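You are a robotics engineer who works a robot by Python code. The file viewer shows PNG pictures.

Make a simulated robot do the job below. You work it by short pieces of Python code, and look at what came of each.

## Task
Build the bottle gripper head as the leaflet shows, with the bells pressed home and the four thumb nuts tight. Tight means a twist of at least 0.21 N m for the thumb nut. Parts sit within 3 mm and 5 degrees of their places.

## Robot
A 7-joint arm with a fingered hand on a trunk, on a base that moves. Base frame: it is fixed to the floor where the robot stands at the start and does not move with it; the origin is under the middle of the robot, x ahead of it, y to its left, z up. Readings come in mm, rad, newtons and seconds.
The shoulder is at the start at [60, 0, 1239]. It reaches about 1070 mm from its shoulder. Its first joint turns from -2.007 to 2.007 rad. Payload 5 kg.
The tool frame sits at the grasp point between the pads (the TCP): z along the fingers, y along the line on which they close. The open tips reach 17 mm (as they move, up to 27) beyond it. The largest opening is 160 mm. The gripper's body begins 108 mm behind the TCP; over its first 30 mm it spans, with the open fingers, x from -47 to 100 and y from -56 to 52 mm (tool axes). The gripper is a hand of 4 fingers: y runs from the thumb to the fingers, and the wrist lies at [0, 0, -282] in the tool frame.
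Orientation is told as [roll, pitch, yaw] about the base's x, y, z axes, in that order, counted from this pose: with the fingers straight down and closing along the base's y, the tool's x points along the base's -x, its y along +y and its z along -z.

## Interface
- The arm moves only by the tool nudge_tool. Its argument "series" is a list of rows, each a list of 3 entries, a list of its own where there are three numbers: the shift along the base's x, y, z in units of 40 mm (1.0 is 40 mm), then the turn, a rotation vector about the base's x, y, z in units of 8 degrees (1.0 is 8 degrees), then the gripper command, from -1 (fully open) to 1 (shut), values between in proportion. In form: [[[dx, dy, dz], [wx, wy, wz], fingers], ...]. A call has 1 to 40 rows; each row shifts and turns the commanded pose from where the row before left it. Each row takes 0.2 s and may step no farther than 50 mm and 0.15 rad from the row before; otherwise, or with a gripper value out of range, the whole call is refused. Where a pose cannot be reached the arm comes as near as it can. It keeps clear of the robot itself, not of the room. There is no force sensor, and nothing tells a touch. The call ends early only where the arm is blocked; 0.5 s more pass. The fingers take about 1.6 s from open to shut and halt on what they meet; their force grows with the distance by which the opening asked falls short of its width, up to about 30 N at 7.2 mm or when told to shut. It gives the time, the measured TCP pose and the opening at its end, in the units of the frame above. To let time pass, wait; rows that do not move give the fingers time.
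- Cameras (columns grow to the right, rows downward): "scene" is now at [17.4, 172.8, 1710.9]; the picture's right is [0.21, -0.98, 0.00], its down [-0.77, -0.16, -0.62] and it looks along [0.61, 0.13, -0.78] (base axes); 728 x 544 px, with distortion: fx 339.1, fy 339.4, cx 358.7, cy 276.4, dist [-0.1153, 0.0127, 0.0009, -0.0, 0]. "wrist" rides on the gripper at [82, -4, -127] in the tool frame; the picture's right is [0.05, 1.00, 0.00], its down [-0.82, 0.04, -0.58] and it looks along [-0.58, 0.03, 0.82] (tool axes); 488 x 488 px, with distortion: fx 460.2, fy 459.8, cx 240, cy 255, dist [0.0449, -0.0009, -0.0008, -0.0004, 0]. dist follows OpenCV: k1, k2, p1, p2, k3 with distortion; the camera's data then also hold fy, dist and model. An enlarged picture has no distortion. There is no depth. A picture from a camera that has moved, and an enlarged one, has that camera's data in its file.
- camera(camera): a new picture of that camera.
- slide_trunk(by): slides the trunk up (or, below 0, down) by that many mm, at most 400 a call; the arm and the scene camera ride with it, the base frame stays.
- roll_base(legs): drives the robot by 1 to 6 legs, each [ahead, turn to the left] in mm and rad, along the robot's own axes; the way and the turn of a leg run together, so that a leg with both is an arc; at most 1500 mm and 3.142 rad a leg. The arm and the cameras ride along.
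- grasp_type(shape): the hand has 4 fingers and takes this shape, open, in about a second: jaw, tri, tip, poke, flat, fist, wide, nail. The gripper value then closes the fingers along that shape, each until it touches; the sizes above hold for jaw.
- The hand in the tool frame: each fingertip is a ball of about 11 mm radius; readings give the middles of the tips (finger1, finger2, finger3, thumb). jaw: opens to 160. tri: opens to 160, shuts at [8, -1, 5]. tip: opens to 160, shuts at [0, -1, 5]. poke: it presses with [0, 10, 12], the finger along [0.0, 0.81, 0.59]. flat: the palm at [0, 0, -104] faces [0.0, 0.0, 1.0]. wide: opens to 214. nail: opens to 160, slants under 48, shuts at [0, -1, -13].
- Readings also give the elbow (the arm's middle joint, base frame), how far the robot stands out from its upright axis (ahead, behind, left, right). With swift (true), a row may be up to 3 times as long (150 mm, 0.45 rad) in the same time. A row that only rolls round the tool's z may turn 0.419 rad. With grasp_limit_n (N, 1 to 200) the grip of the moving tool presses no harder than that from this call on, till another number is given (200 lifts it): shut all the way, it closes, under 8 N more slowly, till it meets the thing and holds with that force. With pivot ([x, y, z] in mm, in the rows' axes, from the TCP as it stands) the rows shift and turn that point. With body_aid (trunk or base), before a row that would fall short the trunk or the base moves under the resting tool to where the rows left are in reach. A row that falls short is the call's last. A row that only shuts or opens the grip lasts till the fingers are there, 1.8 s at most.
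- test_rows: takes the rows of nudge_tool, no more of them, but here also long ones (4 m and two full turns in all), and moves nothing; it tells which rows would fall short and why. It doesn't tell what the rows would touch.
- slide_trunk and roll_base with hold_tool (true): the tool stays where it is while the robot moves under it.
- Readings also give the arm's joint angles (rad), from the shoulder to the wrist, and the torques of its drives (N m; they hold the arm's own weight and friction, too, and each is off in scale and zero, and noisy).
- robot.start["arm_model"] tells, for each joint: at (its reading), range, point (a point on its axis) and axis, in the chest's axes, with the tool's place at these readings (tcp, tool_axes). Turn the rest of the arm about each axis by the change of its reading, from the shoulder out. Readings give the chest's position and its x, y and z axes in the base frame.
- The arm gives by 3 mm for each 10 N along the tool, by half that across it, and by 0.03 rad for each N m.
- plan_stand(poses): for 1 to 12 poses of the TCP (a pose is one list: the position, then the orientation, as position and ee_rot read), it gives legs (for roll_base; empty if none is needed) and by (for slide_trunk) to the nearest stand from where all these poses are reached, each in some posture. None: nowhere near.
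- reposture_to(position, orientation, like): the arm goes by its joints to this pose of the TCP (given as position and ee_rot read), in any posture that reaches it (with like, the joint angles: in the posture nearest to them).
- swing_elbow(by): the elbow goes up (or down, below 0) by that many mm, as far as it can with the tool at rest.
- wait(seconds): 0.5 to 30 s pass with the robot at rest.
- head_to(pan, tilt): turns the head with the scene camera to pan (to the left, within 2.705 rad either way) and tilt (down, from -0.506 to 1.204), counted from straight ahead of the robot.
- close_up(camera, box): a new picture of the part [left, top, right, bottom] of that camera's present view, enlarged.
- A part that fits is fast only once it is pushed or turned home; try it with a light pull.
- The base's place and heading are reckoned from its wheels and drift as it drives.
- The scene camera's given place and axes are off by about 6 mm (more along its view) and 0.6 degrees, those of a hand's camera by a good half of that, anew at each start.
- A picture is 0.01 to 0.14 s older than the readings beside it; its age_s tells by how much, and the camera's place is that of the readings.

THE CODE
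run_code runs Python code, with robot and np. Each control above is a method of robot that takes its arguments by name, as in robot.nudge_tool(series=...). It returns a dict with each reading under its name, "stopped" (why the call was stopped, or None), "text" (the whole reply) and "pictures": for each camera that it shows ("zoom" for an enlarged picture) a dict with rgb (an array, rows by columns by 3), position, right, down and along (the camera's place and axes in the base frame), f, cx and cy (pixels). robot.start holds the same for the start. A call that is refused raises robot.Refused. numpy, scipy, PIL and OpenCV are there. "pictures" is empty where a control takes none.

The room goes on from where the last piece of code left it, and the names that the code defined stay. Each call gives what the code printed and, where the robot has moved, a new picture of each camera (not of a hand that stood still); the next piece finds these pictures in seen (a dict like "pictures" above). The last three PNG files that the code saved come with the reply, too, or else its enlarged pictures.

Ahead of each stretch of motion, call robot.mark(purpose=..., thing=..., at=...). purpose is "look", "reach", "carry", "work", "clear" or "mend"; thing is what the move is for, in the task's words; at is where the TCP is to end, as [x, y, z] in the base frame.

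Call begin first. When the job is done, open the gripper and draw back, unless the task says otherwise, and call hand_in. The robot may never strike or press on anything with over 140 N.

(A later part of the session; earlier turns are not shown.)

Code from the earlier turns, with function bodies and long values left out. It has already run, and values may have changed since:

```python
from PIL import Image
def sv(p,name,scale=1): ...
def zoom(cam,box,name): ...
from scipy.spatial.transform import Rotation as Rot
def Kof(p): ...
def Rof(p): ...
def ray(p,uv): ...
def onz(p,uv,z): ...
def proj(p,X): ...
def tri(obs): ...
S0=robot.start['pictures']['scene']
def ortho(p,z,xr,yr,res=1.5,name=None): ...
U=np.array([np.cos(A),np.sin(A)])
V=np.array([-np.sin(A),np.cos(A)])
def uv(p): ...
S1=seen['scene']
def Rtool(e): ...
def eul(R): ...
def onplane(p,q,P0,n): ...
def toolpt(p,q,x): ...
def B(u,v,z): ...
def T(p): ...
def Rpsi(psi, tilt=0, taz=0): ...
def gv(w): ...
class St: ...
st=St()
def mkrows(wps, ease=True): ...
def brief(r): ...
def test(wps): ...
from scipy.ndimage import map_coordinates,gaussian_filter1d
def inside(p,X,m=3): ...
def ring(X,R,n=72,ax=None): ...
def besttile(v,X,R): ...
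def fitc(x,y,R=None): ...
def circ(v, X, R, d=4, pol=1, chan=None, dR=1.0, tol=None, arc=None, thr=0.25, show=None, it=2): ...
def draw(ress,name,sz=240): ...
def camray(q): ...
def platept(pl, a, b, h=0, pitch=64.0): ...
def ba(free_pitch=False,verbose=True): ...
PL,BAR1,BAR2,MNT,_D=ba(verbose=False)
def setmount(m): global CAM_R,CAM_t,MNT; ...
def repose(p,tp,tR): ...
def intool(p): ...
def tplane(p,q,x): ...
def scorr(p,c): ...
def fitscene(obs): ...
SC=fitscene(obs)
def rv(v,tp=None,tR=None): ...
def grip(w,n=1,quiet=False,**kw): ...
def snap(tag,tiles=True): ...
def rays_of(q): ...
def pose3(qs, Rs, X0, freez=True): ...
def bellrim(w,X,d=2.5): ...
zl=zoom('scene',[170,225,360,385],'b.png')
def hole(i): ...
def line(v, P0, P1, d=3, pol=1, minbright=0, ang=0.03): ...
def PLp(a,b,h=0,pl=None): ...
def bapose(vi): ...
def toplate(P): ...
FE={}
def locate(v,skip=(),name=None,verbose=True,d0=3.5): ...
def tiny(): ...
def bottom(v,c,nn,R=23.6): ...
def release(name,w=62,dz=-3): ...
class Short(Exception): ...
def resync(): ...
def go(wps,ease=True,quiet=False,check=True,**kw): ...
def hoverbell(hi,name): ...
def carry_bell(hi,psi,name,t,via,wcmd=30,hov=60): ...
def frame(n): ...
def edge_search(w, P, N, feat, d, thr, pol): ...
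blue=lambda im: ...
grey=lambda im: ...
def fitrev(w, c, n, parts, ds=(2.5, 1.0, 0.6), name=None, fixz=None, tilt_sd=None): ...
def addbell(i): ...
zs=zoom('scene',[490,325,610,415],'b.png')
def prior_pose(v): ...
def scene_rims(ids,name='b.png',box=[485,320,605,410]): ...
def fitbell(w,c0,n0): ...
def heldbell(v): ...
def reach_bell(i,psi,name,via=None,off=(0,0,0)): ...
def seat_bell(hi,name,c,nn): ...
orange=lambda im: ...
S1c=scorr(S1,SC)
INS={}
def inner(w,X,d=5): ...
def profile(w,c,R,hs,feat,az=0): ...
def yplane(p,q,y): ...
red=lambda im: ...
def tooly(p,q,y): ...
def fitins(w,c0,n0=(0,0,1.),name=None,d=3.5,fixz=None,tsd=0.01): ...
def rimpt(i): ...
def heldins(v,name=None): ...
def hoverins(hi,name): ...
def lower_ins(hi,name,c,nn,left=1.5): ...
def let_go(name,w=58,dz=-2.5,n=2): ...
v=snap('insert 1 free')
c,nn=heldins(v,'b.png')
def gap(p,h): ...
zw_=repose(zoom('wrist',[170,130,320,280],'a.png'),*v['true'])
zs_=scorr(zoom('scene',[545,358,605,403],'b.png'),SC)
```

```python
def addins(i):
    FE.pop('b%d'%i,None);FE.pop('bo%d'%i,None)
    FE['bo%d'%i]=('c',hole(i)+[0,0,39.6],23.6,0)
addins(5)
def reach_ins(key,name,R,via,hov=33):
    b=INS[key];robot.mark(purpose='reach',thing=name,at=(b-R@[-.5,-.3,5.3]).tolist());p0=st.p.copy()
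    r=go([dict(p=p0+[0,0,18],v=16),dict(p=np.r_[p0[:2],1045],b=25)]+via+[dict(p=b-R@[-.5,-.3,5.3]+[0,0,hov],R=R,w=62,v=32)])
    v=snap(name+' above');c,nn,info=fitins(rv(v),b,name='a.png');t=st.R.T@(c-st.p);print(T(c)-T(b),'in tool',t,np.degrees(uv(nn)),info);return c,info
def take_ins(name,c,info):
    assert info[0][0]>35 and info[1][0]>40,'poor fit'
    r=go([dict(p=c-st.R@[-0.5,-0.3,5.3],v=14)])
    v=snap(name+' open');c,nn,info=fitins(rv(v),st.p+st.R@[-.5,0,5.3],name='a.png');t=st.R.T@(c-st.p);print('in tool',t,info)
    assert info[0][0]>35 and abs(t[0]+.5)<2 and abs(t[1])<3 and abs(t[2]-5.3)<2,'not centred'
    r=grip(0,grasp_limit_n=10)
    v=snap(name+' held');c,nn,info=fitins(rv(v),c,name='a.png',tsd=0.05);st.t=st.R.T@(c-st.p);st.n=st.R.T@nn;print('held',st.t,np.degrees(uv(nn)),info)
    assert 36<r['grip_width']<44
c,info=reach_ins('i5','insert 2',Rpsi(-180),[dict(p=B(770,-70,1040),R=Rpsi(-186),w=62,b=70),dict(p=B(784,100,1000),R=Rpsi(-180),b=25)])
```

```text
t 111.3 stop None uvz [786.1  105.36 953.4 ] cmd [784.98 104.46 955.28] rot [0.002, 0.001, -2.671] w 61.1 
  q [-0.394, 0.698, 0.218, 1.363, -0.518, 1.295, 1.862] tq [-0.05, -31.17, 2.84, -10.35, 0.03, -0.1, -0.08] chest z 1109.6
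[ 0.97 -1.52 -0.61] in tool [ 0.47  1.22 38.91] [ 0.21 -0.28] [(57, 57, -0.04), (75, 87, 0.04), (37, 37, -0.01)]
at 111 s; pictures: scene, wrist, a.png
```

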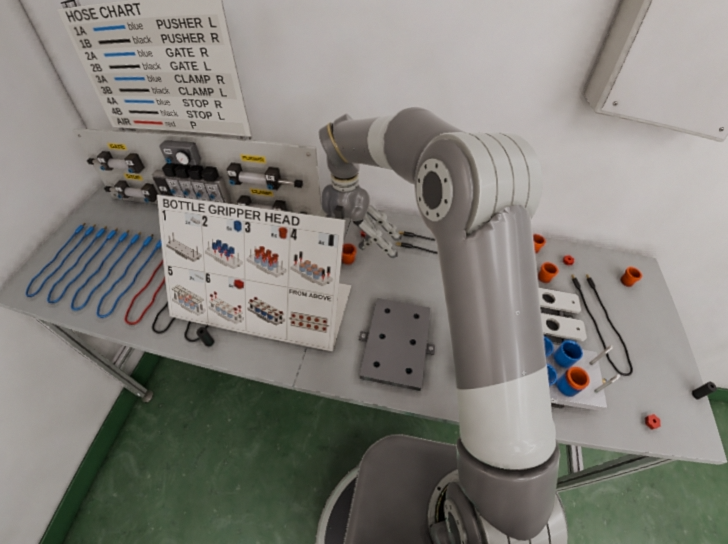

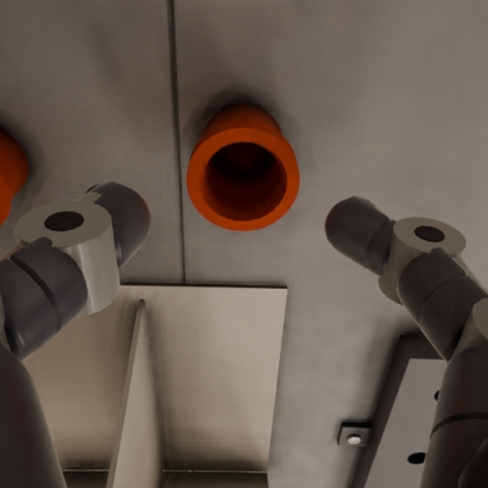

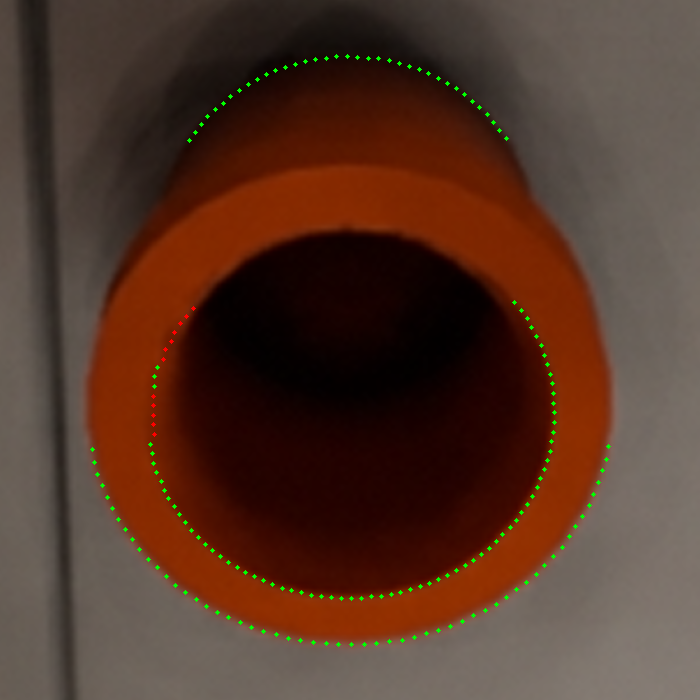

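```python
take_ins('insert 2',c,info)
def carry_ins(hi,name,R,via):
    h=rimpt(hi);p0=st.p.copy();robot.mark(purpose='carry',thing=name,at=(h+[0,0,14]).tolist())
    r=go([dict(p=p0+[0,0,20],v=14)]+via+[dict(p=h+[0,0,98]-R@st.t,R=R,b=25),dict(p=h+B(0.4,1.0,49)-R@st.t,v=25)])
    return hoverins(hi,name)
v,c,nn=carry_ins(4,'insert 2',Rpsi(-225),[dict(p=B(785,80,985),b=25),dict(p=B(760,-60,1040),R=Rpsi(-190),b=60),dict(p=B(620,-210,1066),R=Rpsi(-210),b=50)])
```

```text
t 112.4 stop None uvz [786.41 105.32 922.  ] cmd [785.95 102.95 921.66] rot [0.0, 0.003, -2.671] w 61.1 
  q [-0.394, 0.737, 0.211, 1.386, -0.501, 1.218, 1.89] tq [-0.63, -32.03, 2.72, -10.23, 0.0, -0.17, -0.08] chest z 1109.6
in tool [-1.58  0.06  5.34] [(57, 57, -0.04), (77, 87, 0.05), (36, 37, -0.01)]
t 114.1 stop None uvz [786.37 105.67 921.6 ] cmd [785.95 102.95 921.66] rot [0.0, 0.003, -2.671] w 41.1 
  q [-0.394, 0.737, 0.211, 1.386, -0.501, 1.216, 1.89] tq [-0.82, -31.73, 2.77, -10.28, -0.09, -0.08, -0.12] chest z 1109.6
  tips [0.0, 29.2, 5.5] [0.1, -33.7, 4.0]
held [-1.98 -0.77  4.95] [-0.21  0.1 ] [(55, 56, -0.02), (75, 87, 0.01), (37, 37, -0.0)]
t 118.3 stop None uvz [ 518.09 -366.78 1013.8 ] cmd [ 516.33 -368.7  1014.21] rot [0.001, 0.001, 2.832] w 39.5 
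  q [0.211, -0.178, -0.237, 2.379, -0.351, 1.096, 1.662] tq [-0.34, -9.72, 1.1, -10.01, -0.26, -0.12, -0.1] chest z 1110.1
loc {'back': (20, np.float64(0.02)), 'front': (29, np.float64(0.04)), 'bo1': (56, np.float64(0.13)), 'bo4': (41, np.float64(0.12)), 'b3': (26, np.float64(0.09)), 'bo5': (28, np.float64(0.1))} 
  true-cmd [ 1.53 -0.21 -1.  ] [-3.92  0.43  3.69] true-prior [ 0.94 -0.93 -0.63 -3.46  0.17  1.82] sd [0.08 0.07 0.1  1.18 1.04 0.58]
insert in tool [-0.79  0.17  4.29] tilt deg (u,v) [-0.11 -1.01] [(55, 57, -0.05), (87, 87, 0.03), (37, 37, -0.02)]
top [ 2.11 -0.74 48.66] foot [ 2.19 -0.01  7.66]
at 118 s; pictures: scene, wrist, a.png, b.png
```

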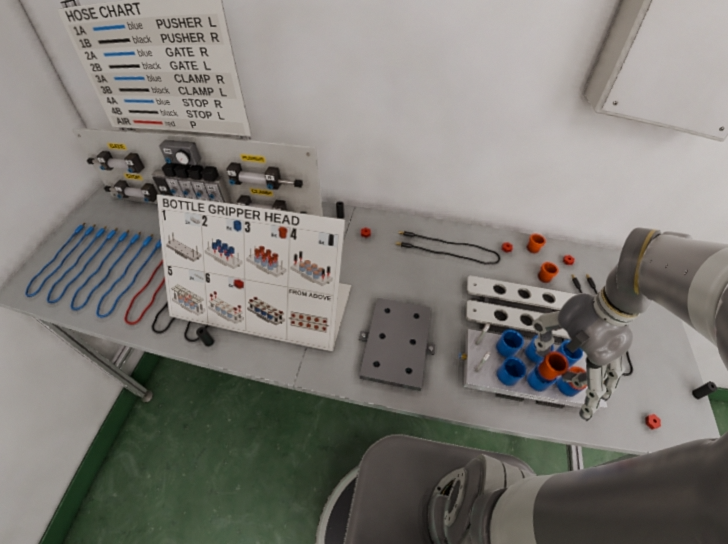

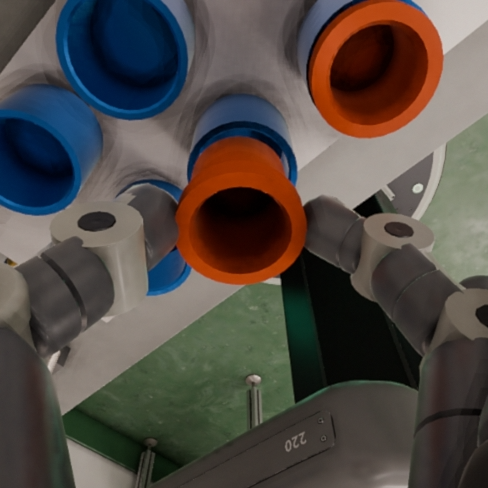

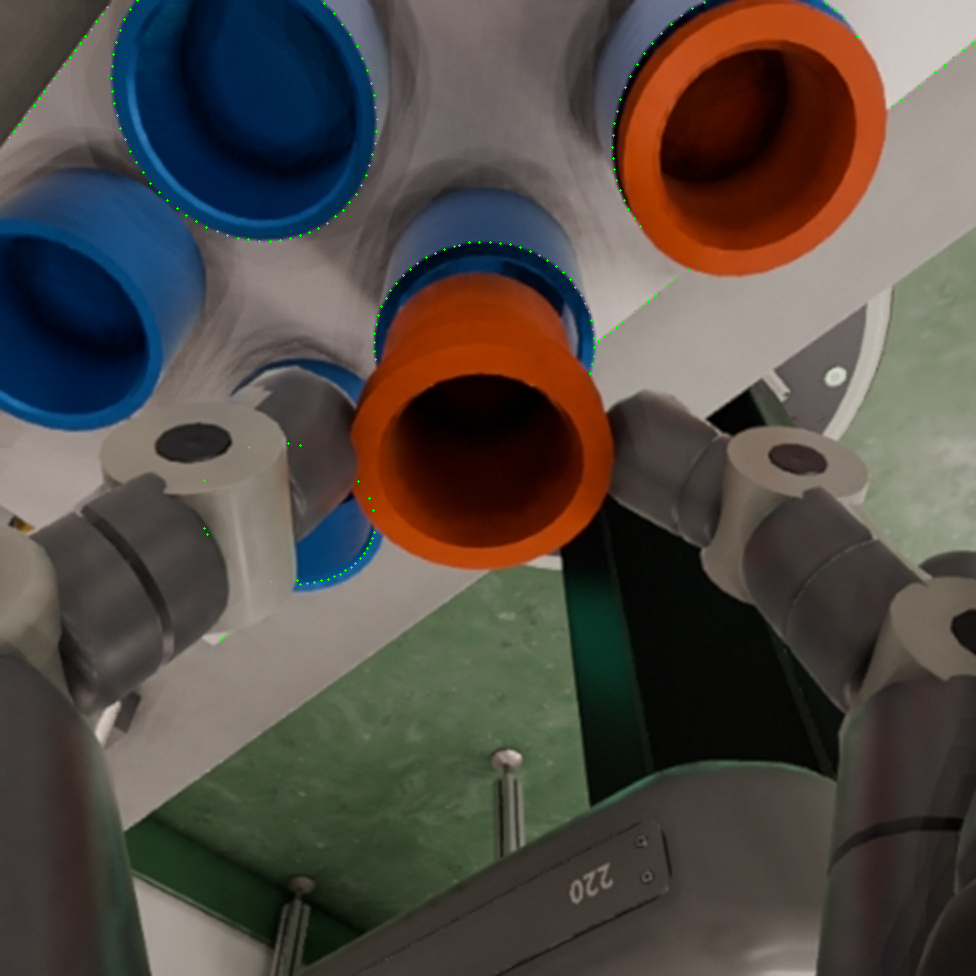

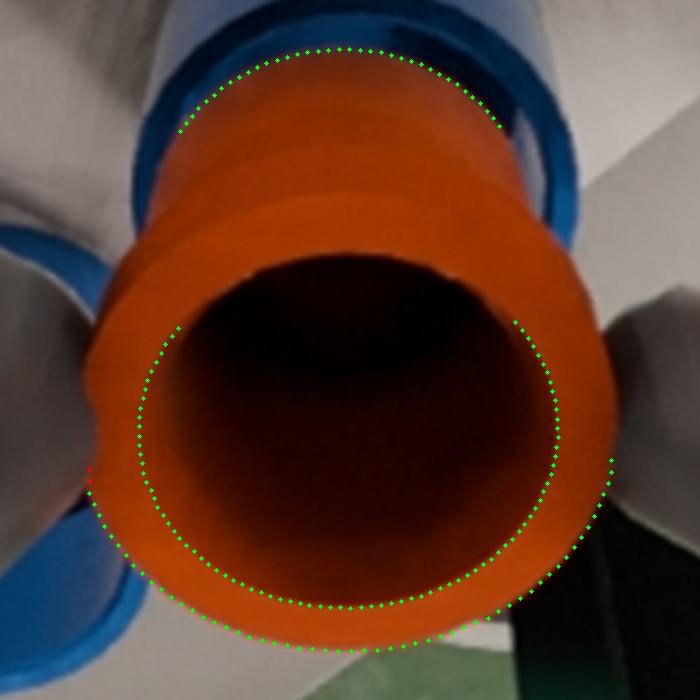

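```python
d=lower_ins(4,'insert 2',c,nn,left=0.5)
assert d[2]<13 and np.hypot(*d[:2])<1.6
r=let_go('insert 2',dz=-1.2);addins(4)
im=Image.fromarray(S0['rgb'].astype(np.uint8)).crop((90,180,290,290)).resize((1200,660),Image.LANCZOS);im.save('a.png')
im=Image.fromarray(S1['rgb'].astype(np.uint8)).crop((150,170,350,280)).resize((1200,660),Image.LANCZOS);im.save('b.png')
zoom('scene',[490,325,610,415],'c.png')
```

```text
t 120.1 stop None uvz [ 514.16 -366.12  975.9 ] cmd [ 514.22 -367.96  975.06] rot [0.001, 0.002, 2.832] w 39.3 
  q [0.213, -0.119, -0.243, 2.438, -0.297, 0.955, 1.693] tq [-0.56, -8.62, 0.93, -8.25, 0.06, -0.05, -0.07] chest z 1110.2
loc {'front': (30, np.float64(0.05)), 'bo1': (55, np.float64(0.11)), 'b3': (38, np.float64(0.23)), 'bo3': (30, np.float64(0.18)), 'bo5': (32, np.float64(0.11))} 
  true-cmd [0.4  0.21 1.16] [-6.33 -1.03  3.05] true-prior [ 0.52 -0.77  0.71 -4.96 -0.15  1.13] sd [0.07 0.05 0.1  1.09 0.97 0.52]
insert in tool [-0.58  0.37  3.75] tilt deg (u,v) [-1.22 -0.42] [(53, 56, -0.06), (86, 87, 0.04), (0, 0, None)]
top [-1.12  0.13 12.2 ]
released 57.7 121.7
at 122 s; pictures: scene, wrist, a.png, b.png, c.png
```

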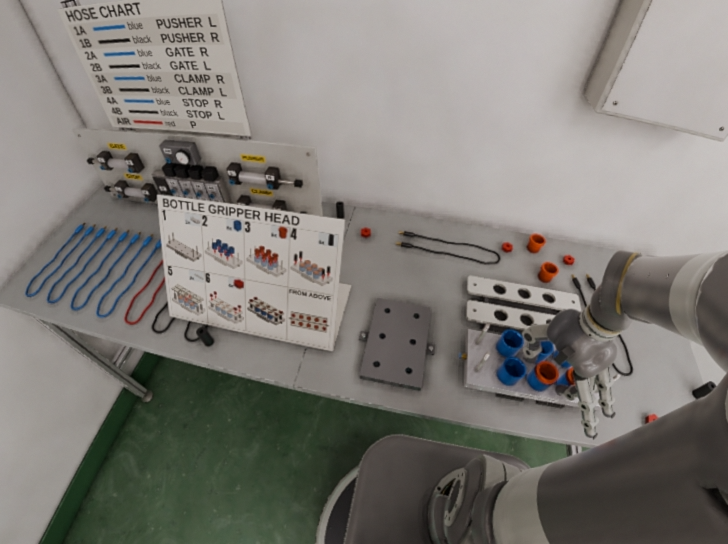

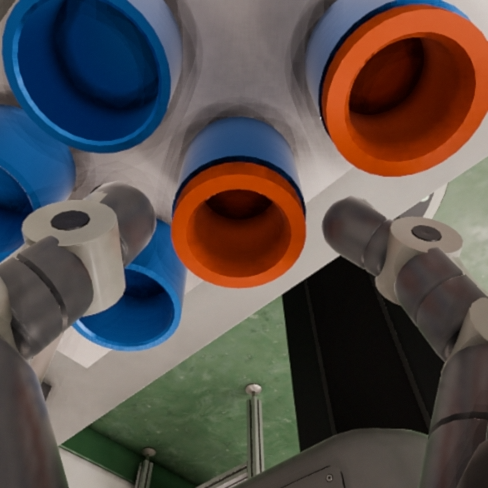

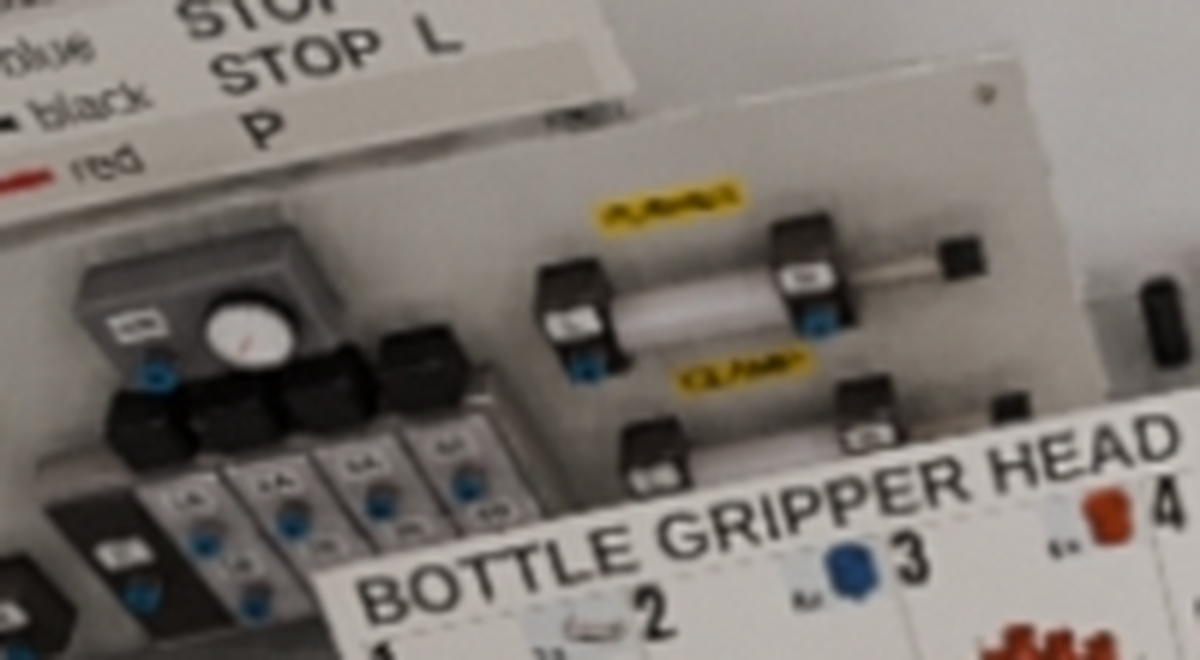

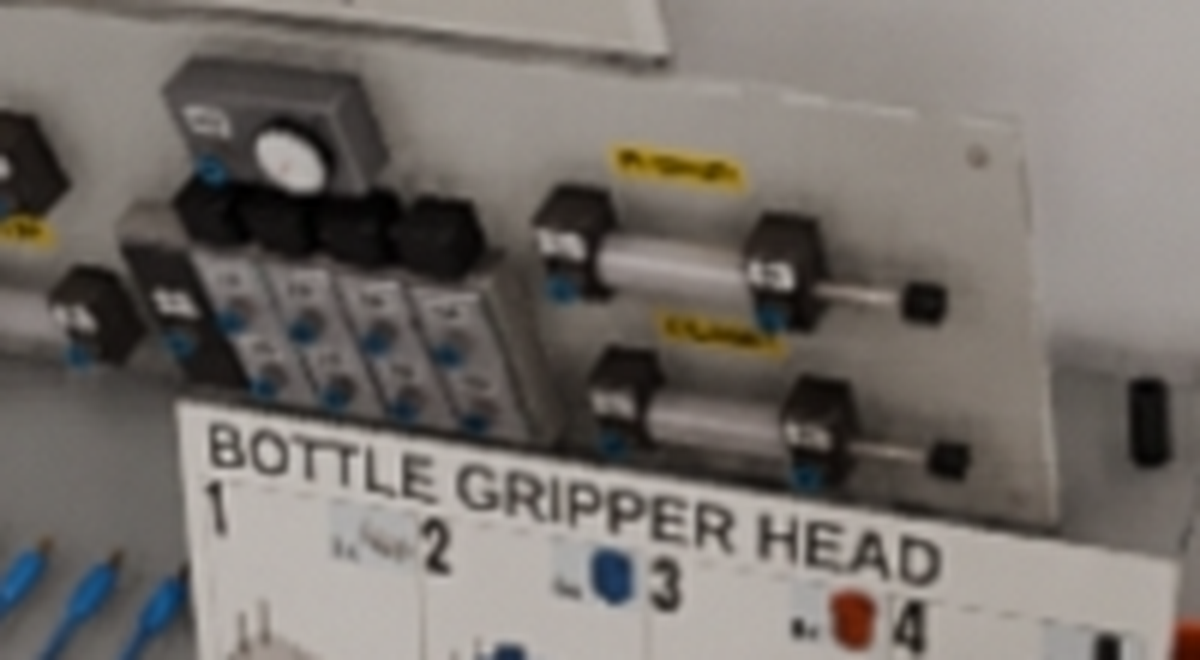

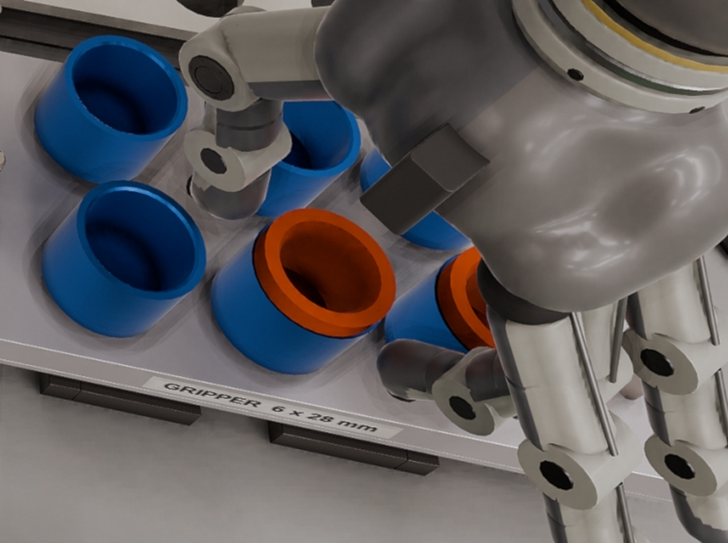

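```python
Rz=Rot.from_euler('z',-0.486).as_matrix();SC0=np.r_[Rz@SC[:3],Rz@SC[3:]];S0c=scorr(S0,SC0)
f0=lambda q:(90+q[0]/6-.42,180+q[1]/6-.42);f1=lambda q:(150+q[0]/6-.42,170+q[1]/6-.42)
for nm,a,b in [('pusher rod end',(962,258),(924,302)),('clamp rod end',(1010,408),(948,459)),('pusher R port',(819,324),(771,319)),('pusher L port',(587,369),(562,289)),('R label',(806,278),(770,275)),('clamp R label',(868,437),(808,436)),('screw',(986,94),(977,155)),('board corner',(1020,57),(1018,120)),('chart corner',(633,92),(668,58)),('s1 top',(1162,287),(1148,388)),('leaflet TR',(1404,354),(1177,565)),('leaflet TL',(314,573),(177,403)),('4A port',(468,487),(448,354))]:
    X,e=tri([(S0c,f0(a)),(S1c,f1(b))]);print(nm,T(X),e)
zl0=scorr(zl,SC)
print('s3',T(onz(zl0,(224,441),927)),T(onz(zl0,(239,468),876)),'leaflet BL',T(onz(zl0,(117,391),879)),'BR',T(onz(zl0,(608,491),877)))
print('s2',T(onz(scorr(zs,SC0) if False else S1c,(670,408),927)),'n3',T(onz(S1c,(618,435),892)));tiny()
```

```text
pusher rod end [ 872.35  259.55 1043.92] [0.9, 0.9]
clamp rod end [869.48 258.71 938.79] [2.37, 2.37]
pusher R port [ 846.93  329.59 1041.55] [1.08, 1.08]
pusher L port [ 840.4   437.26 1046.54] [1.61, 1.61]
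R label [ 854.3   328.97 1064.01] [1.48, 1.48]
clamp R label [857.94 330.57 949.93] [1.71, 1.71]
screw [ 887.16  228.92 1126.17] [0.28, 0.28]
board corner [ 896.65  210.89 1139.07] [1.99, 1.99]
chart corner [ 896.11  381.04 1152.67] [2.26, 2.26]
s1 top [946.36 170.88 934.72] [0.94, 0.94]
leaflet TR [ 661.02   75.73 1136.82] [0.13, 0.13]
leaflet TL [ 647.58  492.33 1144.9 ] [1.9, 1.9]
4A port [834.95 515.71 991.89] [1.86, 1.86]
s3 [461.63 357.35 927.  ] [461.   361.88 876.  ] leaflet BL [498.57 490.6  879.  ] BR [509.69  70.4  877.  ]
s2 [ 566.23 -780.85  927.  ] n3 [ 489.07 -644.1   892.  ]
at 122 s; pictures: t.png
```

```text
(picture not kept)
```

```python
def seg(a,b,ra,rb,n=5): return [(*(np.array(a)*(1-t)+np.array(b)*t),ra*(1-t)+rb*t) for t in np.linspace(0,1,n)]
def handsph(w,closed):
    S={}
    ty=-(w/2+12.5);fy=w/2+10
    S['thumb']=seg((0,-40,-90),(0,-62-(w-40)*.15,-50),17,17)+seg((0,-62-(w-40)*.15,-50),(0,ty-9+(w-40)*.14,-12),15,14)+seg((0,ty-9+(w-40)*.14,-12),(0,ty,8),13,11)
    S['f2']=seg((0,33,-97),(0,66+(w-40)*.1,-50),14,15)+seg((0,66+(w-40)*.1,-50),(0,fy+18-(w-40)*.13,-9),14,13)+seg((0,fy+18-(w-40)*.13,-9),(0,fy,11),12,11)
    for nm,x in (('f1',30),('f3',-30)):
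        a,b,c=((72,-55),(88,-18),(95,9)) if closed else ((78,-57),(107,-28),(124,-9))
        S[nm]=seg((x,35,-97),(x,*a),14,15)+seg((x,*a),(x,*b),14,13)+seg((x,*b),(x,*c),12,11)
    S['palm']=[(0,0,-140,50),(28,25,-118,24),(-28,25,-118,24),(0,-32,-115,25)]+seg((0,0,-170),(0,0,-240),42,42)+[(0,0,-277,58)]
    S['cam']=seg((50,-4,-150),(86,-4,-131),10,17)+[(94,-4,-141,16)]
    S['box']=[(-60,5,-130,15),(-60,5,-155,15)]
    return {k:np.array(x,float) for k,x in S.items()}
def dbox(P,lo,hi):
    q=np.maximum(np.array(lo)-P,P-np.array(hi));return np.linalg.norm(np.maximum(q,0),axis=1)+np.minimum(q.max(1),0)
def dcyl(P,c,R,z0,z1):
    q=np.c_[np.hypot(P[:,0]-c[0],P[:,1]-c[1])-R,np.maximum(z0-P[:,2],P[:,2]-z1)];return np.linalg.norm(np.maximum(q,0),axis=1)+np.minimum(q.max(1),0)
def dleaf(P):
    a=np.array([509,877.]);b=np.array([660,1142.]);L=np.linalg.norm(b-a);t=(b-a)/L;Q=np.c_[P[:,0]+(P[:,1]-75)*.025,P[:,2]]-a
    return dbox(np.c_[Q@t,P[:,1],Q@[-t[1],t[0]]],(0,72,-2),(L,495,2))
def dgus(P,v0):
    d=np.maximum((P[:,0]-690)*.96+(P[:,2]-879)*.28,np.abs(P[:,1]-v0)-3);return np.maximum(d,(509+(P[:,2]-877)*.57-P[:,0])*.87)
ENV=dict(table=lambda P:dbox(P,(414,-812,800),(1020,1200,876)),wall=lambda P:1010-0.012*P[:,1]-P[:,0],leaf=dleaf,gus1=lambda P:dgus(P,158),gus2=lambda P:dgus(P,410),foot=lambda P:dbox(P,(509,72,870),(704,495,880)),
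 board=lambda P:dbox(P,(886,206,870),(900,1100,1142)),chart=lambda P:dbox(P,(892,378,1140),(930,900,1470)),cab=lambda P:dbox(P,(905,-660,1292),(1030,-375,1800)),
 cyl1=lambda P:dbox(P,(842,312,1022),(890,452,1072)),cyl2=lambda P:dbox(P,(842,312,912),(890,452,965)),rod1=lambda P:dbox(P,(861,249,1034),(882,315,1054)),rod2=lambda P:dbox(P,(859,249,928),(882,315,950)),valves=lambda P:dbox(P,(828,490,890),(890,750,1110)),
 plate=lambda P:dbox(P,(481,-517,876),(613,-218,921)),tray=lambda P:dbox(P,(458,-135,876),(668,2,896)),bars=lambda P:dbox(P,(652,-512,876),(792,-218,897)),
 plugs=lambda P:dbox(P,(690,385,876),(750,500,886)),cable1=lambda P:dbox(P,(830,-320,876),(905,10,886)),cable2=lambda P:dbox(P,(565,-640,876),(900,-515,886)))
def addcyl(k,c,R,z1): ENV[k]=lambda P,c=np.array(c[:2]),R=R,z1=z1:dcyl(P,c,R,870,z1)
STUD={k:platept(PL,a,b,80) for k,(a,b) in dict(BL=(1,2),FL=(-1,2),BR=(1,-2),FR=(-1,-2)).items()}
for k,x in STUD.items(): addcyl('stud'+k,T(x),4,1001)
for i in range(6): addcyl('bell%d'%i,T(hole(i)),23.6,970)
for k in ('i2','i3','i4','i6'): addcyl(k,T(INS[k]),22.5,917)
SP=dict(s1=B(949,170,927),s2=B(567,-783,927),s3=B(461.5,359,927),s4=B(786,380,927))
NUT=dict(n1=B(928.6,-330,892),n2=B(922,-509,892),n3=B(486,-641,892),n4=B(888.5,77.5,892))
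for k,x in SP.items(): addcyl(k,T(x),10.5,927)
for k,x in NUT.items(): addcyl(k,T(x),18,892)
def shoulder():
    r=st.r;return np.array(r['chest position'])+60*np.array(r['chest axes'][0])
def clear(p,R,w,closed,skip=(),n=3,sh=None):
    S=handsph(w,closed);W={k:np.c_[p+x[:,:3]@R.T,x[:,3]] for k,x in S.items()}
    sh=shoulder() if sh is None else sh;wr=p+R@[0,0,-282];d=np.linalg.norm(wr-sh);e=(wr-sh)/d;up=np.array([0,0,1.])-e*e[2];up/=np.linalg.norm(up);el=(sh+wr)/2+up*np.sqrt(max(392**2-d*d/4,0))
    W['fore']=np.array(seg(wr+[0,0,0],el,48,55,12));out=[]
    for k,x in W.items():
        P=np.c_[x[:,:2]@U,x[:,:2]@V,x[:,2]]
        for kk,f in ENV.items():
            if kk not in skip: out.append((round(float((f(P)-x[:,3]).min()),1),k,kk))
    return sorted(out)[:n],round(float(d))
def Rt_(psi,tilt=0):
    # tilt>0: wrist leans to the tool's -x side (away from the camera)
    return Rpsi(psi)@Rot.from_euler('y',np.radians(tilt)).as_matrix()
print((Rt_(-180,10)@[0,0,-282])@np.r_[U,0])
def options(key,X,psis,tilts,gz,w,wc,lift=33):
    for psi in psis:
        for tl in tilts:
            R=Rt_(psi,tl);p=X+[0,0,-gz]-R@[-.5,0,9.5]
            cs=[clear(p,R,w,False,[key]),clear(p,R,wc,True,[key]),clear(p+[0,0,lift],R,w,False,[key])]
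            al=sorted(set(sum([c[0] for c in cs],[])));o=[];[o.append(a) for a in al if a[1:] not in [b[1:] for b in o]]
            print(psi,tl,'reach',cs[0][1],cs[2][1],o[:3])
options('i6',INS['i6'],(-170,-180,-190,-200),(0,6),4.2,62,40)
options('i3',INS['i3'],(-135,-180,-225),(0,),4.2,62,40)
options('i2',INS['i2'],(-160,-180,-195,-210),(12,20),4.2,62,40)
options('i4',INS['i4'],(-180,-200,-215),(12,18),4.2,62,40);tiny()
```

```text
-48.96878610207436
-170 0 reach 710 716 [(-10.7, 'cam', 'rod1'), (4.8, 'cam', 'board'), (20.4, 'fore', 'gus1')]
-170 6 reach 684 690 [(4.5, 'cam', 'rod1'), (19.3, 'fore', 'gus1'), (20.8, 'cam', 'board')]
-180 0 reach 710 715 [(2.7, 'cam', 'board'), (3.1, 'cam', 'rod1'), (20.4, 'fore', 'gus1')]
-180 6 reach 687 693 [(10.2, 'cam', 'rod1'), (18.9, 'cam', 'board'), (18.9, 'fore', 'gus1')]
-190 0 reach 710 715 [(3.4, 'cam', 'board'), (18.2, 'cam', 'rod1'), (20.4, 'fore', 'gus1')]
-190 6 reach 691 696 [(17.8, 'fore', 'gus1'), (19.4, 'cam', 'board'), (20.5, 'cam', 'rod1')]
-200 0 reach 710 715 [(8.9, 'cam', 'board'), (20.3, 'f3', 'gus1'), (20.4, 'fore', 'gus1')]
-200 6 reach 696 701 [(15.9, 'fore', 'gus1'), (17.4, 'f3', 'gus1'), (20.4, 'f3', 'foot')]
-135 0 reach 650 656 [(14.2, 'f3', 'n2'), (14.8, 'f1', 'n2'), (16.3, 'f3', 'cable2')]
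-180 0 reach 651 656 [(16.3, 'f1', 'cable2'), (16.3, 'f3', 'cable2'), (23.6, 'f3', 'bars')]
-225 0 reach 651 656 [(5.3, 'f3', 'bars'), (10.5, 'f1', 'bars'), (16.3, 'f1', 'cable2')]
-160 12 reach 695 700 [(-14.3, 'f1', 'wall'), (-10.1, 'cam', 'wall'), (8.3, 'palm', 'cab')]
-160 20 reach 663 668 [(-10.8, 'f1', 'wall'), (11.1, 'f3', 'n2'), (12.3, 'cam', 'wall')]
-180 12 reach 686 691 [(-14.9, 'cam', 'wall'), (4.2, 'f3', 'n2'), (8.8, 'palm', 'cab')]
-180 20 reach 648 652 [(0.2, 'f3', 'n2'), (8.9, 'cam', 'wall'), (16.2, 'f3', 'table')]
-195 12 reach 684 689 [(-13.7, 'cam', 'wall'), (5.9, 'f3', 'n2'), (8.5, 'palm', 'cab')]
-195 20 reach 644 649 [(1.9, 'f3', 'n2'), (9.2, 'cam', 'wall'), (14.4, 'f3', 'cable2')]
-210 12 reach 687 692 [(-8.4, 'cam', 'wall'), (7.9, 'palm', 'cab'), (13.1, 'fore', 'cab')]
-210 20 reach 648 653 [(12.1, 'cam', 'wall'), (13.4, 'f3', 'i3'), (16.2, 'f3', 'table')]
-180 12 reach 754 758 [(17.4, 'thumb', 'cable2'), (20.2, 'f3', 'table'), (24.5, 'f2', 'table')]
-180 18 reach 730 734 [(17.2, 'f3', 'table'), (17.5, 'thumb', 'cable2'), (24.6, 'f2', 'table')]
-200 12 reach 744 749 [(18.5, 'thumb', 'cable2'), (20.2, 'f3', 'table'), (24.5, 'f2', 'table')]
-200 18 reach 715 720 [(17.2, 'f3', 'table'), (18.5, 'thumb', 'cable2'), (24.6, 'f2', 'table')]
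-215 12 reach 742 747 [(20.2, 'f3', 'table'), (23.4, 'thumb', 'cable2'), (24.5, 'f2', 'table')]
-215 18 reach 712 717 [(17.2, 'f3', 'table'), (23.3, 'thumb', 'cable2'), (24.6, 'f2', 'table')]
at 122 s; pictures: t.png
```

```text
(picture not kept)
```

```python
def dgus(P,v0):
    d=np.maximum((P[:,0]-690)*.96+(P[:,2]-879)*.28,np.abs(P[:,1]-v0)-3);return np.maximum(np.maximum(d,(509+(P[:,2]-877)*.57-P[:,0])*.87),P[:,2]-1110)
PINCH=np.array([-.5,-.3,9.5])
def pathclear(wps,closed=False,skip=(),wheld=None,start=1):
    rows,pp,RR,ww=mkrows(wps);best={}
    for i in range(start,len(pp)):
        for f in (0.5,1):
            p=pp[i-1]*(1-f)+pp[i]*f
            for c,a,b in clear(p,RR[i].as_matrix(),wheld or ww[i],closed,skip,n=4)[0]:
                if c<best.get((a,b),(99,))[0]: best[a,b]=(c,i)
    o=sorted((v_[0],k,v_[1]) for k,v_ in best.items())[:5];print('clearance',o,'of',len(rows));return o[0][0]
def reach_ins(key,name,R,via,hov=33,skip=(),minc=5):
    b=INS[key];tg=b-[0,0,4.2]-R@PINCH;p0=st.p.copy()
    wps=[dict(p=p0+[0,0,18],v=16),dict(p=np.r_[p0[:2],1045],b=25)]+via+[dict(p=tg+[0,0,hov],R=R,w=62,v=32)]
    assert pathclear(wps,skip=[key]+list(skip),start=3)>minc
    robot.mark(purpose='reach',thing=name,at=tg.tolist());r=go(wps)
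    v=snap(name+' above');c,nn,info=fitins(rv(v),b,name='a.png');print(T(c)-T(b),np.degrees(uv(nn)),info);return c,info
def take_ins(key,name,c,info):
    assert info[0][0]>35 and info[1][0]>40,'poor fit'
    r=go([dict(p=c-[0,0,4.2]-st.R@PINCH,v=14)])
    v=snap(name+' open');c,nn,info=fitins(rv(v),c,name='a.png');t=st.R.T@(c-[0,0,4.2]-st.p)-PINCH;print('off pinch',t,info)
    assert info[0][0]>35 and abs(t[0])<2 and abs(t[1])<3 and abs(t[2])<2,'not centred'
    r=grip(0,grasp_limit_n=10);ENV.pop(key,None)
    v=snap(name+' held');c,nn,info=fitins(rv(v),c,name='a.png',tsd=0.05);st.t=st.R.T@(c-st.p);st.n=st.R.T@nn;print('held',st.t,np.degrees(uv(nn)),info)
    assert 36<r['grip_width']<44
R=Rt_(-190,6)
c,info=reach_ins('i6','insert 3',R,[dict(p=B(765,-70,1040),R=R,w=62,b=70),dict(p=B(772,130,975),b=40),dict(p=B(772,222,968),b=10,v=30)])
```

```text
clearance [(17.7, ('box', 'leaf'), 16), (19.5, ('cam', 'board'), 21), (33.8, ('f2', 'bell4'), 3), (34.0, ('thumb', 'studBL'), 5), (37.9, ('cam', 'rod1'), 21)] of 21
t 126.5 stop None uvz [772.39 226.96 957.1 ] cmd [772.28 224.78 955.3 ] rot [0.001, 0.106, -2.843] w 60.7 
  q [-0.628, 0.812, 0.169, 1.152, -0.606, 1.335, 2.222] tq [-0.08, -34.25, 2.33, -10.92, -0.22, -0.24, -0.05] chest z 1110.1
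[ 0.05 -2.67 -1.93] [ 0.43 -0.23] [(57, 57, -0.03), (78, 86, 0.04), (34, 37, -0.01)]
at 127 s; pictures: scene, wrist, a.png
```

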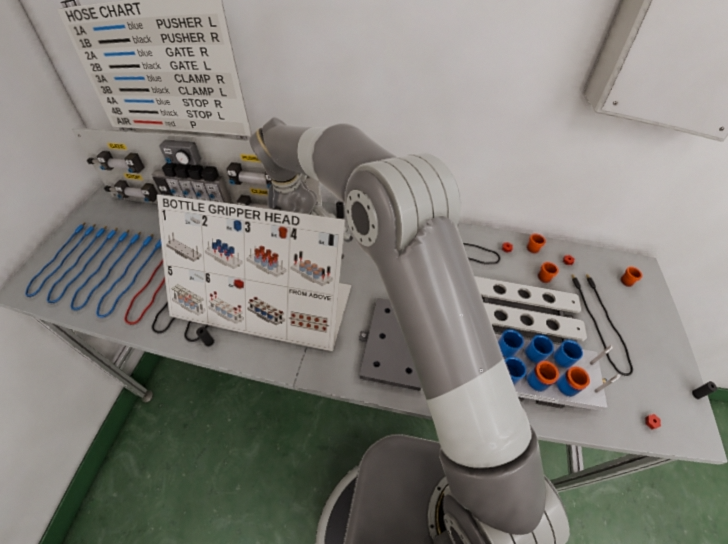

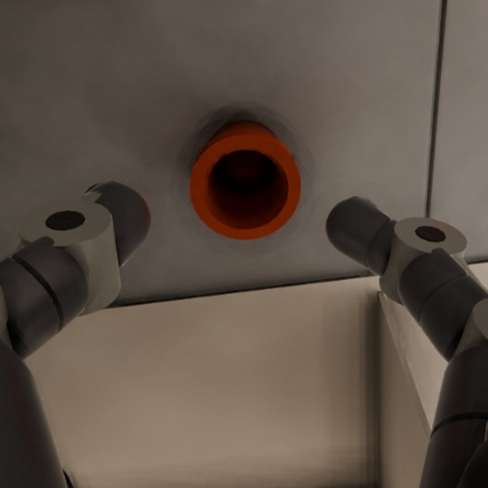

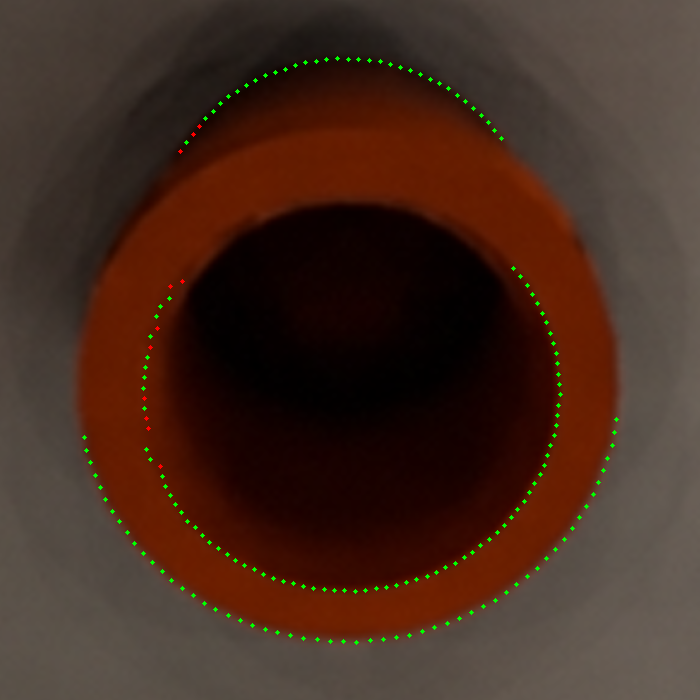

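```python
take_ins('i6','insert 3',c,info)
def carry_ins(hi,name,R,via,lift=20):
    h=rimpt(hi);p0=st.p.copy()
    wps=[dict(p=p0+[0,0,lift],v=14)]+via+[dict(p=h+[0,0,98]-R@st.t,R=R,b=25),dict(p=h+[0,0,49]-R@st.t,v=25)]
    assert pathclear(wps,closed=True,wheld=40)>5
    print('at place',clear(h+[0,0,10]-R@st.t,R,40,True,['bell%d'%hi]),clear(h+[0,0,10]-R@st.t,R,58,False,['bell%d'%hi]))
    robot.mark(purpose='carry',thing=name,at=(h+[0,0,14]).tolist())
    r=go(wps);return hoverins(hi,name)
v,c,nn=carry_ins(0,'insert 3',Rt_(-135,6),[dict(p=B(772,200,960),b=20,v=30),dict(p=B(772,110,975),b=40),dict(p=B(765,-60,1035),b=60),dict(p=B(640,-230,1066),R=Rt_(-145,6),b=40)])
```

```text
t 127.8 stop None uvz [771.08 225.27 920.6 ] cmd [772.33 222.11 920.37] rot [-0.001, 0.106, -2.843] w 60.7 
  q [-0.627, 0.841, 0.166, 1.192, -0.583, 1.248, 2.26] tq [-0.39, -34.57, 2.13, -10.49, -0.36, -0.2, -0.11] chest z 1110.1
off pinch [ 0.67  0.85 -1.44] [(57, 57, -0.06), (84, 87, 0.05), (37, 37, -0.02)]
t 129.5 stop None uvz [771.08 225.27 920.5 ] cmd [772.33 222.11 920.37] rot [-0.001, 0.106, -2.843] w 39.2 
  q [-0.627, 0.841, 0.166, 1.192, -0.583, 1.248, 2.26] tq [-0.55, -34.22, 2.36, -10.96, -0.33, -0.19, -0.11] chest z 1110.0
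  tips [-0.5, 30.4, 5.8] [-0.2, -31.8, 3.4]
held [0.56 0.15 3.79] [ 0.78 -0.4 ] [(56, 57, -0.04), (72, 76, 0.05), (37, 37, -0.0)]
clearance [(17.6, ('box', 'leaf'), 7), (19.4, ('cam', 'board'), 1), (21.6, ('f2', 'bell0'), 20), (23.4, ('cam', 'rod1'), 1), (24.7, ('f3', 'table'), 1)] of 20
at place ([(9.5, 'f2', 'bell1'), (10.5, 'thumb', 'bell3'), (13.0, 'f3', 'bell1')], 364) ([(9.0, 'f2', 'bell1'), (9.9, 'thumb', 'bell3'), (14.5, 'thumb', 'studFL')], 364)
t 134.0 stop None uvz [ 577.23 -303.02 1013.5 ] cmd [ 577.52 -303.56 1012.98] rot [-0.002, 0.11, -1.887] w 39.4 
  q [0.206, -0.117, -0.096, 2.332, -0.162, 1.026, 0.159] tq [-0.59, -11.76, 0.8, -10.18, 0.1, -0.28, -0.04] chest z 1110.3
loc {'bar1': (29, np.float64(0.09)), 'bar2': (46, np.float64(0.08)), 'back': (62, np.float64(0.05)), 'left': (43, np.float64(0.07)), 'right': (27, np.float64(0.1)), 'b1': (32, np.float64(0.12)), 'bo0': (39, np.float64(0.18)), 'bo1': (32, np.float64(0.15))} 
  true-cmd [-0.68  0.28 -0.12] [ 4.87 -4.46 -1.08] true-prior [-0.36 -0.46 -0.24  1.03 -4.92  0.92] sd [0.08 0.05 0.08 0.39 0.77 0.4 ]
insert in tool [0.97 0.62 3.31] tilt deg (u,v) [ 0.96 -0.07] [(57, 57, -0.03), (87, 87, 0.03), (37, 37, -0.01)]
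top [-0.07  0.21 49.41] foot [-0.75  0.26  8.41]
at 134 s; pictures: scene, wrist, a.png, b.png
```

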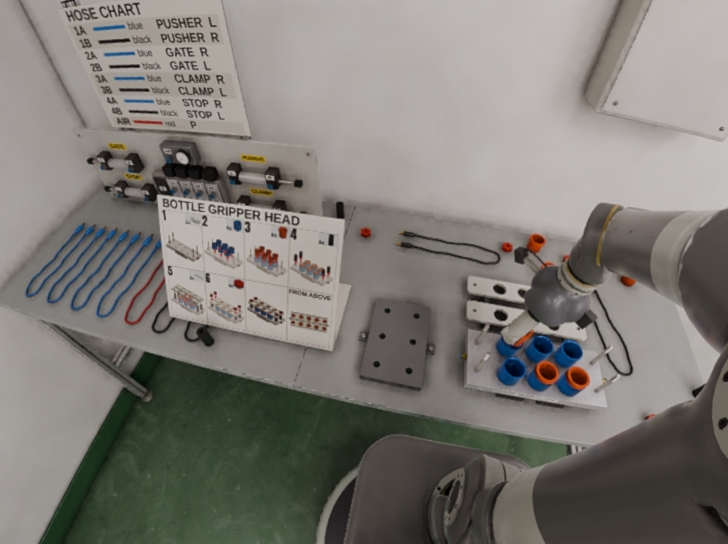

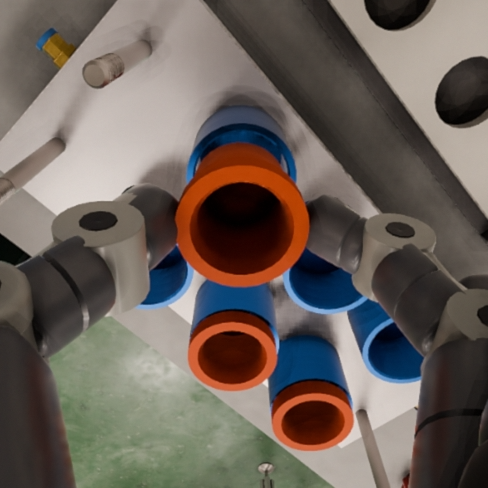

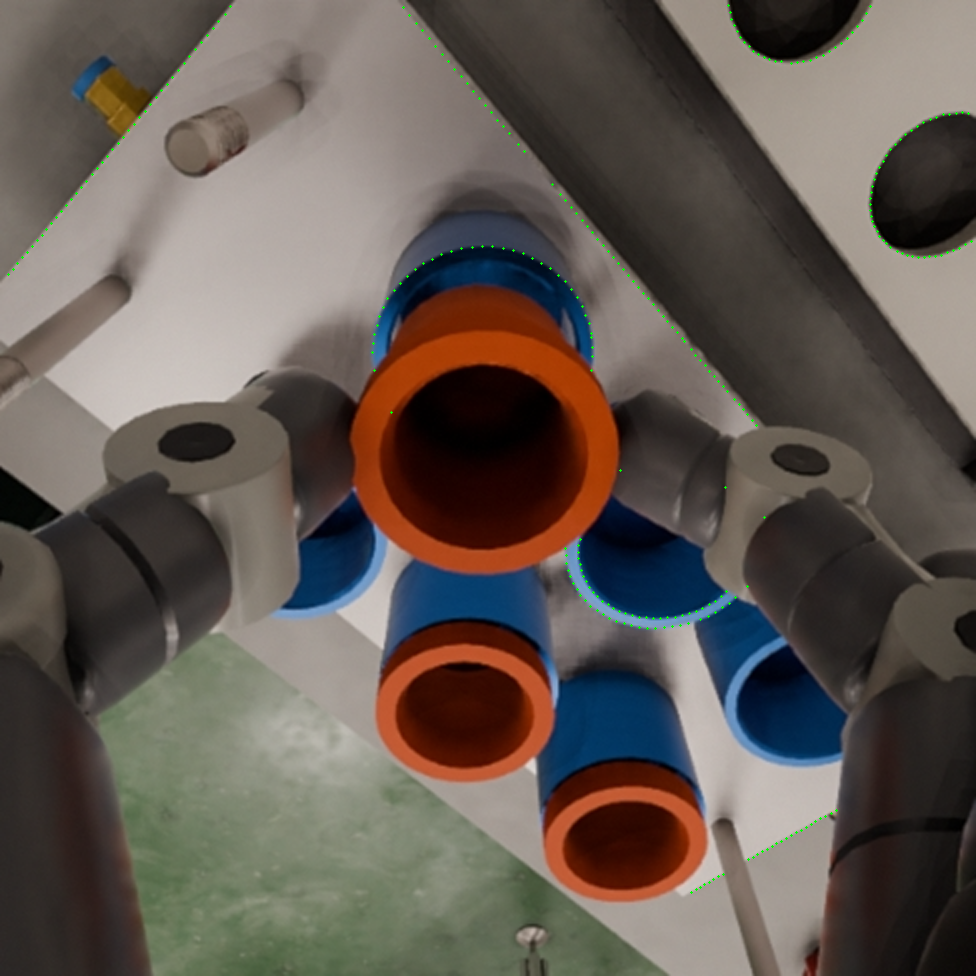

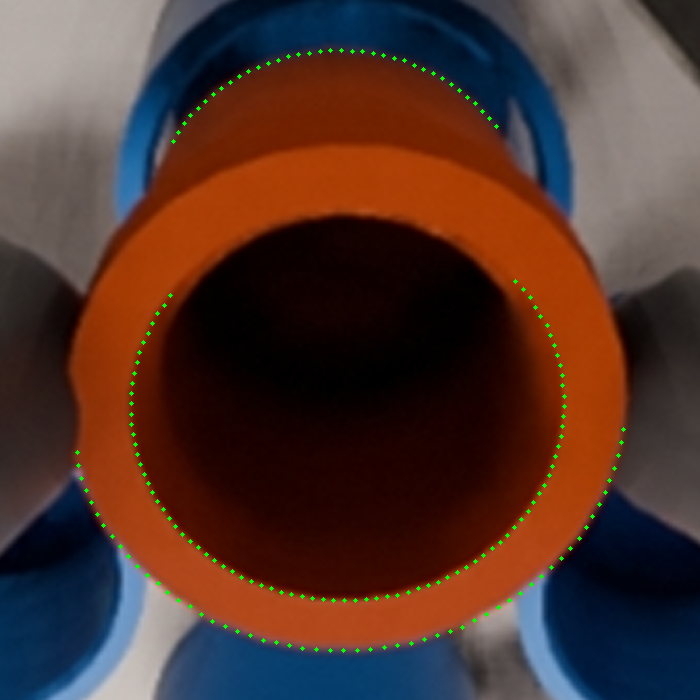

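```python
def finish_ins(hi,name,c,nn):
    d=lower_ins(hi,name,c,nn,left=0.5)
    assert d[2]<13.5 and np.hypot(*d[:2])<1.8
    r=let_go(name,dz=-1.0);addins(hi)
    v=snap(name+' free');locate(v,verbose=False);c,nn=heldins(v,'b.png');print('seated top',T(c)-T(rimpt(hi)));assert c[2]-rimpt(hi)[2]<11.6
finish_ins(0,'insert 3',c,nn)
R=Rt_(-180,0)
c,info=reach_ins('i3','insert 4',R,[dict(p=B(835,-425,1020),R=R,w=62,b=50)])
```

```text
t 135.9 stop None uvz [ 578.67 -302.63  973.8 ] cmd [ 577.58 -303.77  973.07] rot [0.0, 0.111, -1.884] w 39.4 
  q [0.202, -0.047, -0.099, 2.381, -0.098, 0.883, 0.175] tq [-0.35, -11.57, 0.45, -8.25, -0.07, 0.05, -0.07] chest z 1110.4
loc {'bar1': (31, np.float64(0.09)), 'bar2': (24, np.float64(0.08)), 'back': (36, np.float64(0.13)), 'left': (28, np.float64(0.04)), 'b1': (52, np.float64(0.18)), 'bo1': (50, np.float64(0.15)), 'bo2': (29, np.float64(0.23)), 'bo5': (30, np.float64(0.24))} 
  true-cmd [-0.06  0.89  0.27] [ 6.59 -9.14 -2.18] true-prior [-0.9  -0.14  0.19  2.43 -7.49 -1.31] sd [0.06 0.06 0.06 0.78 0.78 0.47]
insert in tool [1.19 0.79 2.6 ] tilt deg (u,v) [ 0.25 -0.46] [(56, 57, -0.04), (86, 87, 0.02), (0, 0, None)]
top [ 0.85  0.58 10.64]
released 57.5 137.5
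insert in tool [1.51 0.69 0.74] tilt deg (u,v) [ 0.13 -0.16] [(57, 57, -0.03), (87, 87, 0.02), (0, 0, None)]
seated top [ 1.04  0.94 11.05]
clearance [(11.3, ('palm', 'cab'), 10), (20.5, ('fore', 'cab'), 10), (30.7, ('thumb', 'studBL'), 3), (36.0, ('f2', 'bell0'), 3), (36.0, ('thumb', 'bell0'), 3)] of 12
t 140.4 stop None uvz [ 845.66 -432.41  955.3 ] cmd [ 847.49 -434.1   955.28] rot [0.0, -0.002, -2.67] w 61.6 
  q [0.232, 0.693, -0.161, 1.365, -0.244, 1.288, 0.82] tq [-1.01, -31.64, -1.71, -10.61, -0.06, -0.17, -0.06] chest z 1110.6
[-0.15 -2.23  1.18] [0.63 0.03] [(57, 57, -0.02), (85, 87, 0.02), (37, 37, -0.01)]
at 140 s; pictures: scene, wrist, b.png, a.png
```

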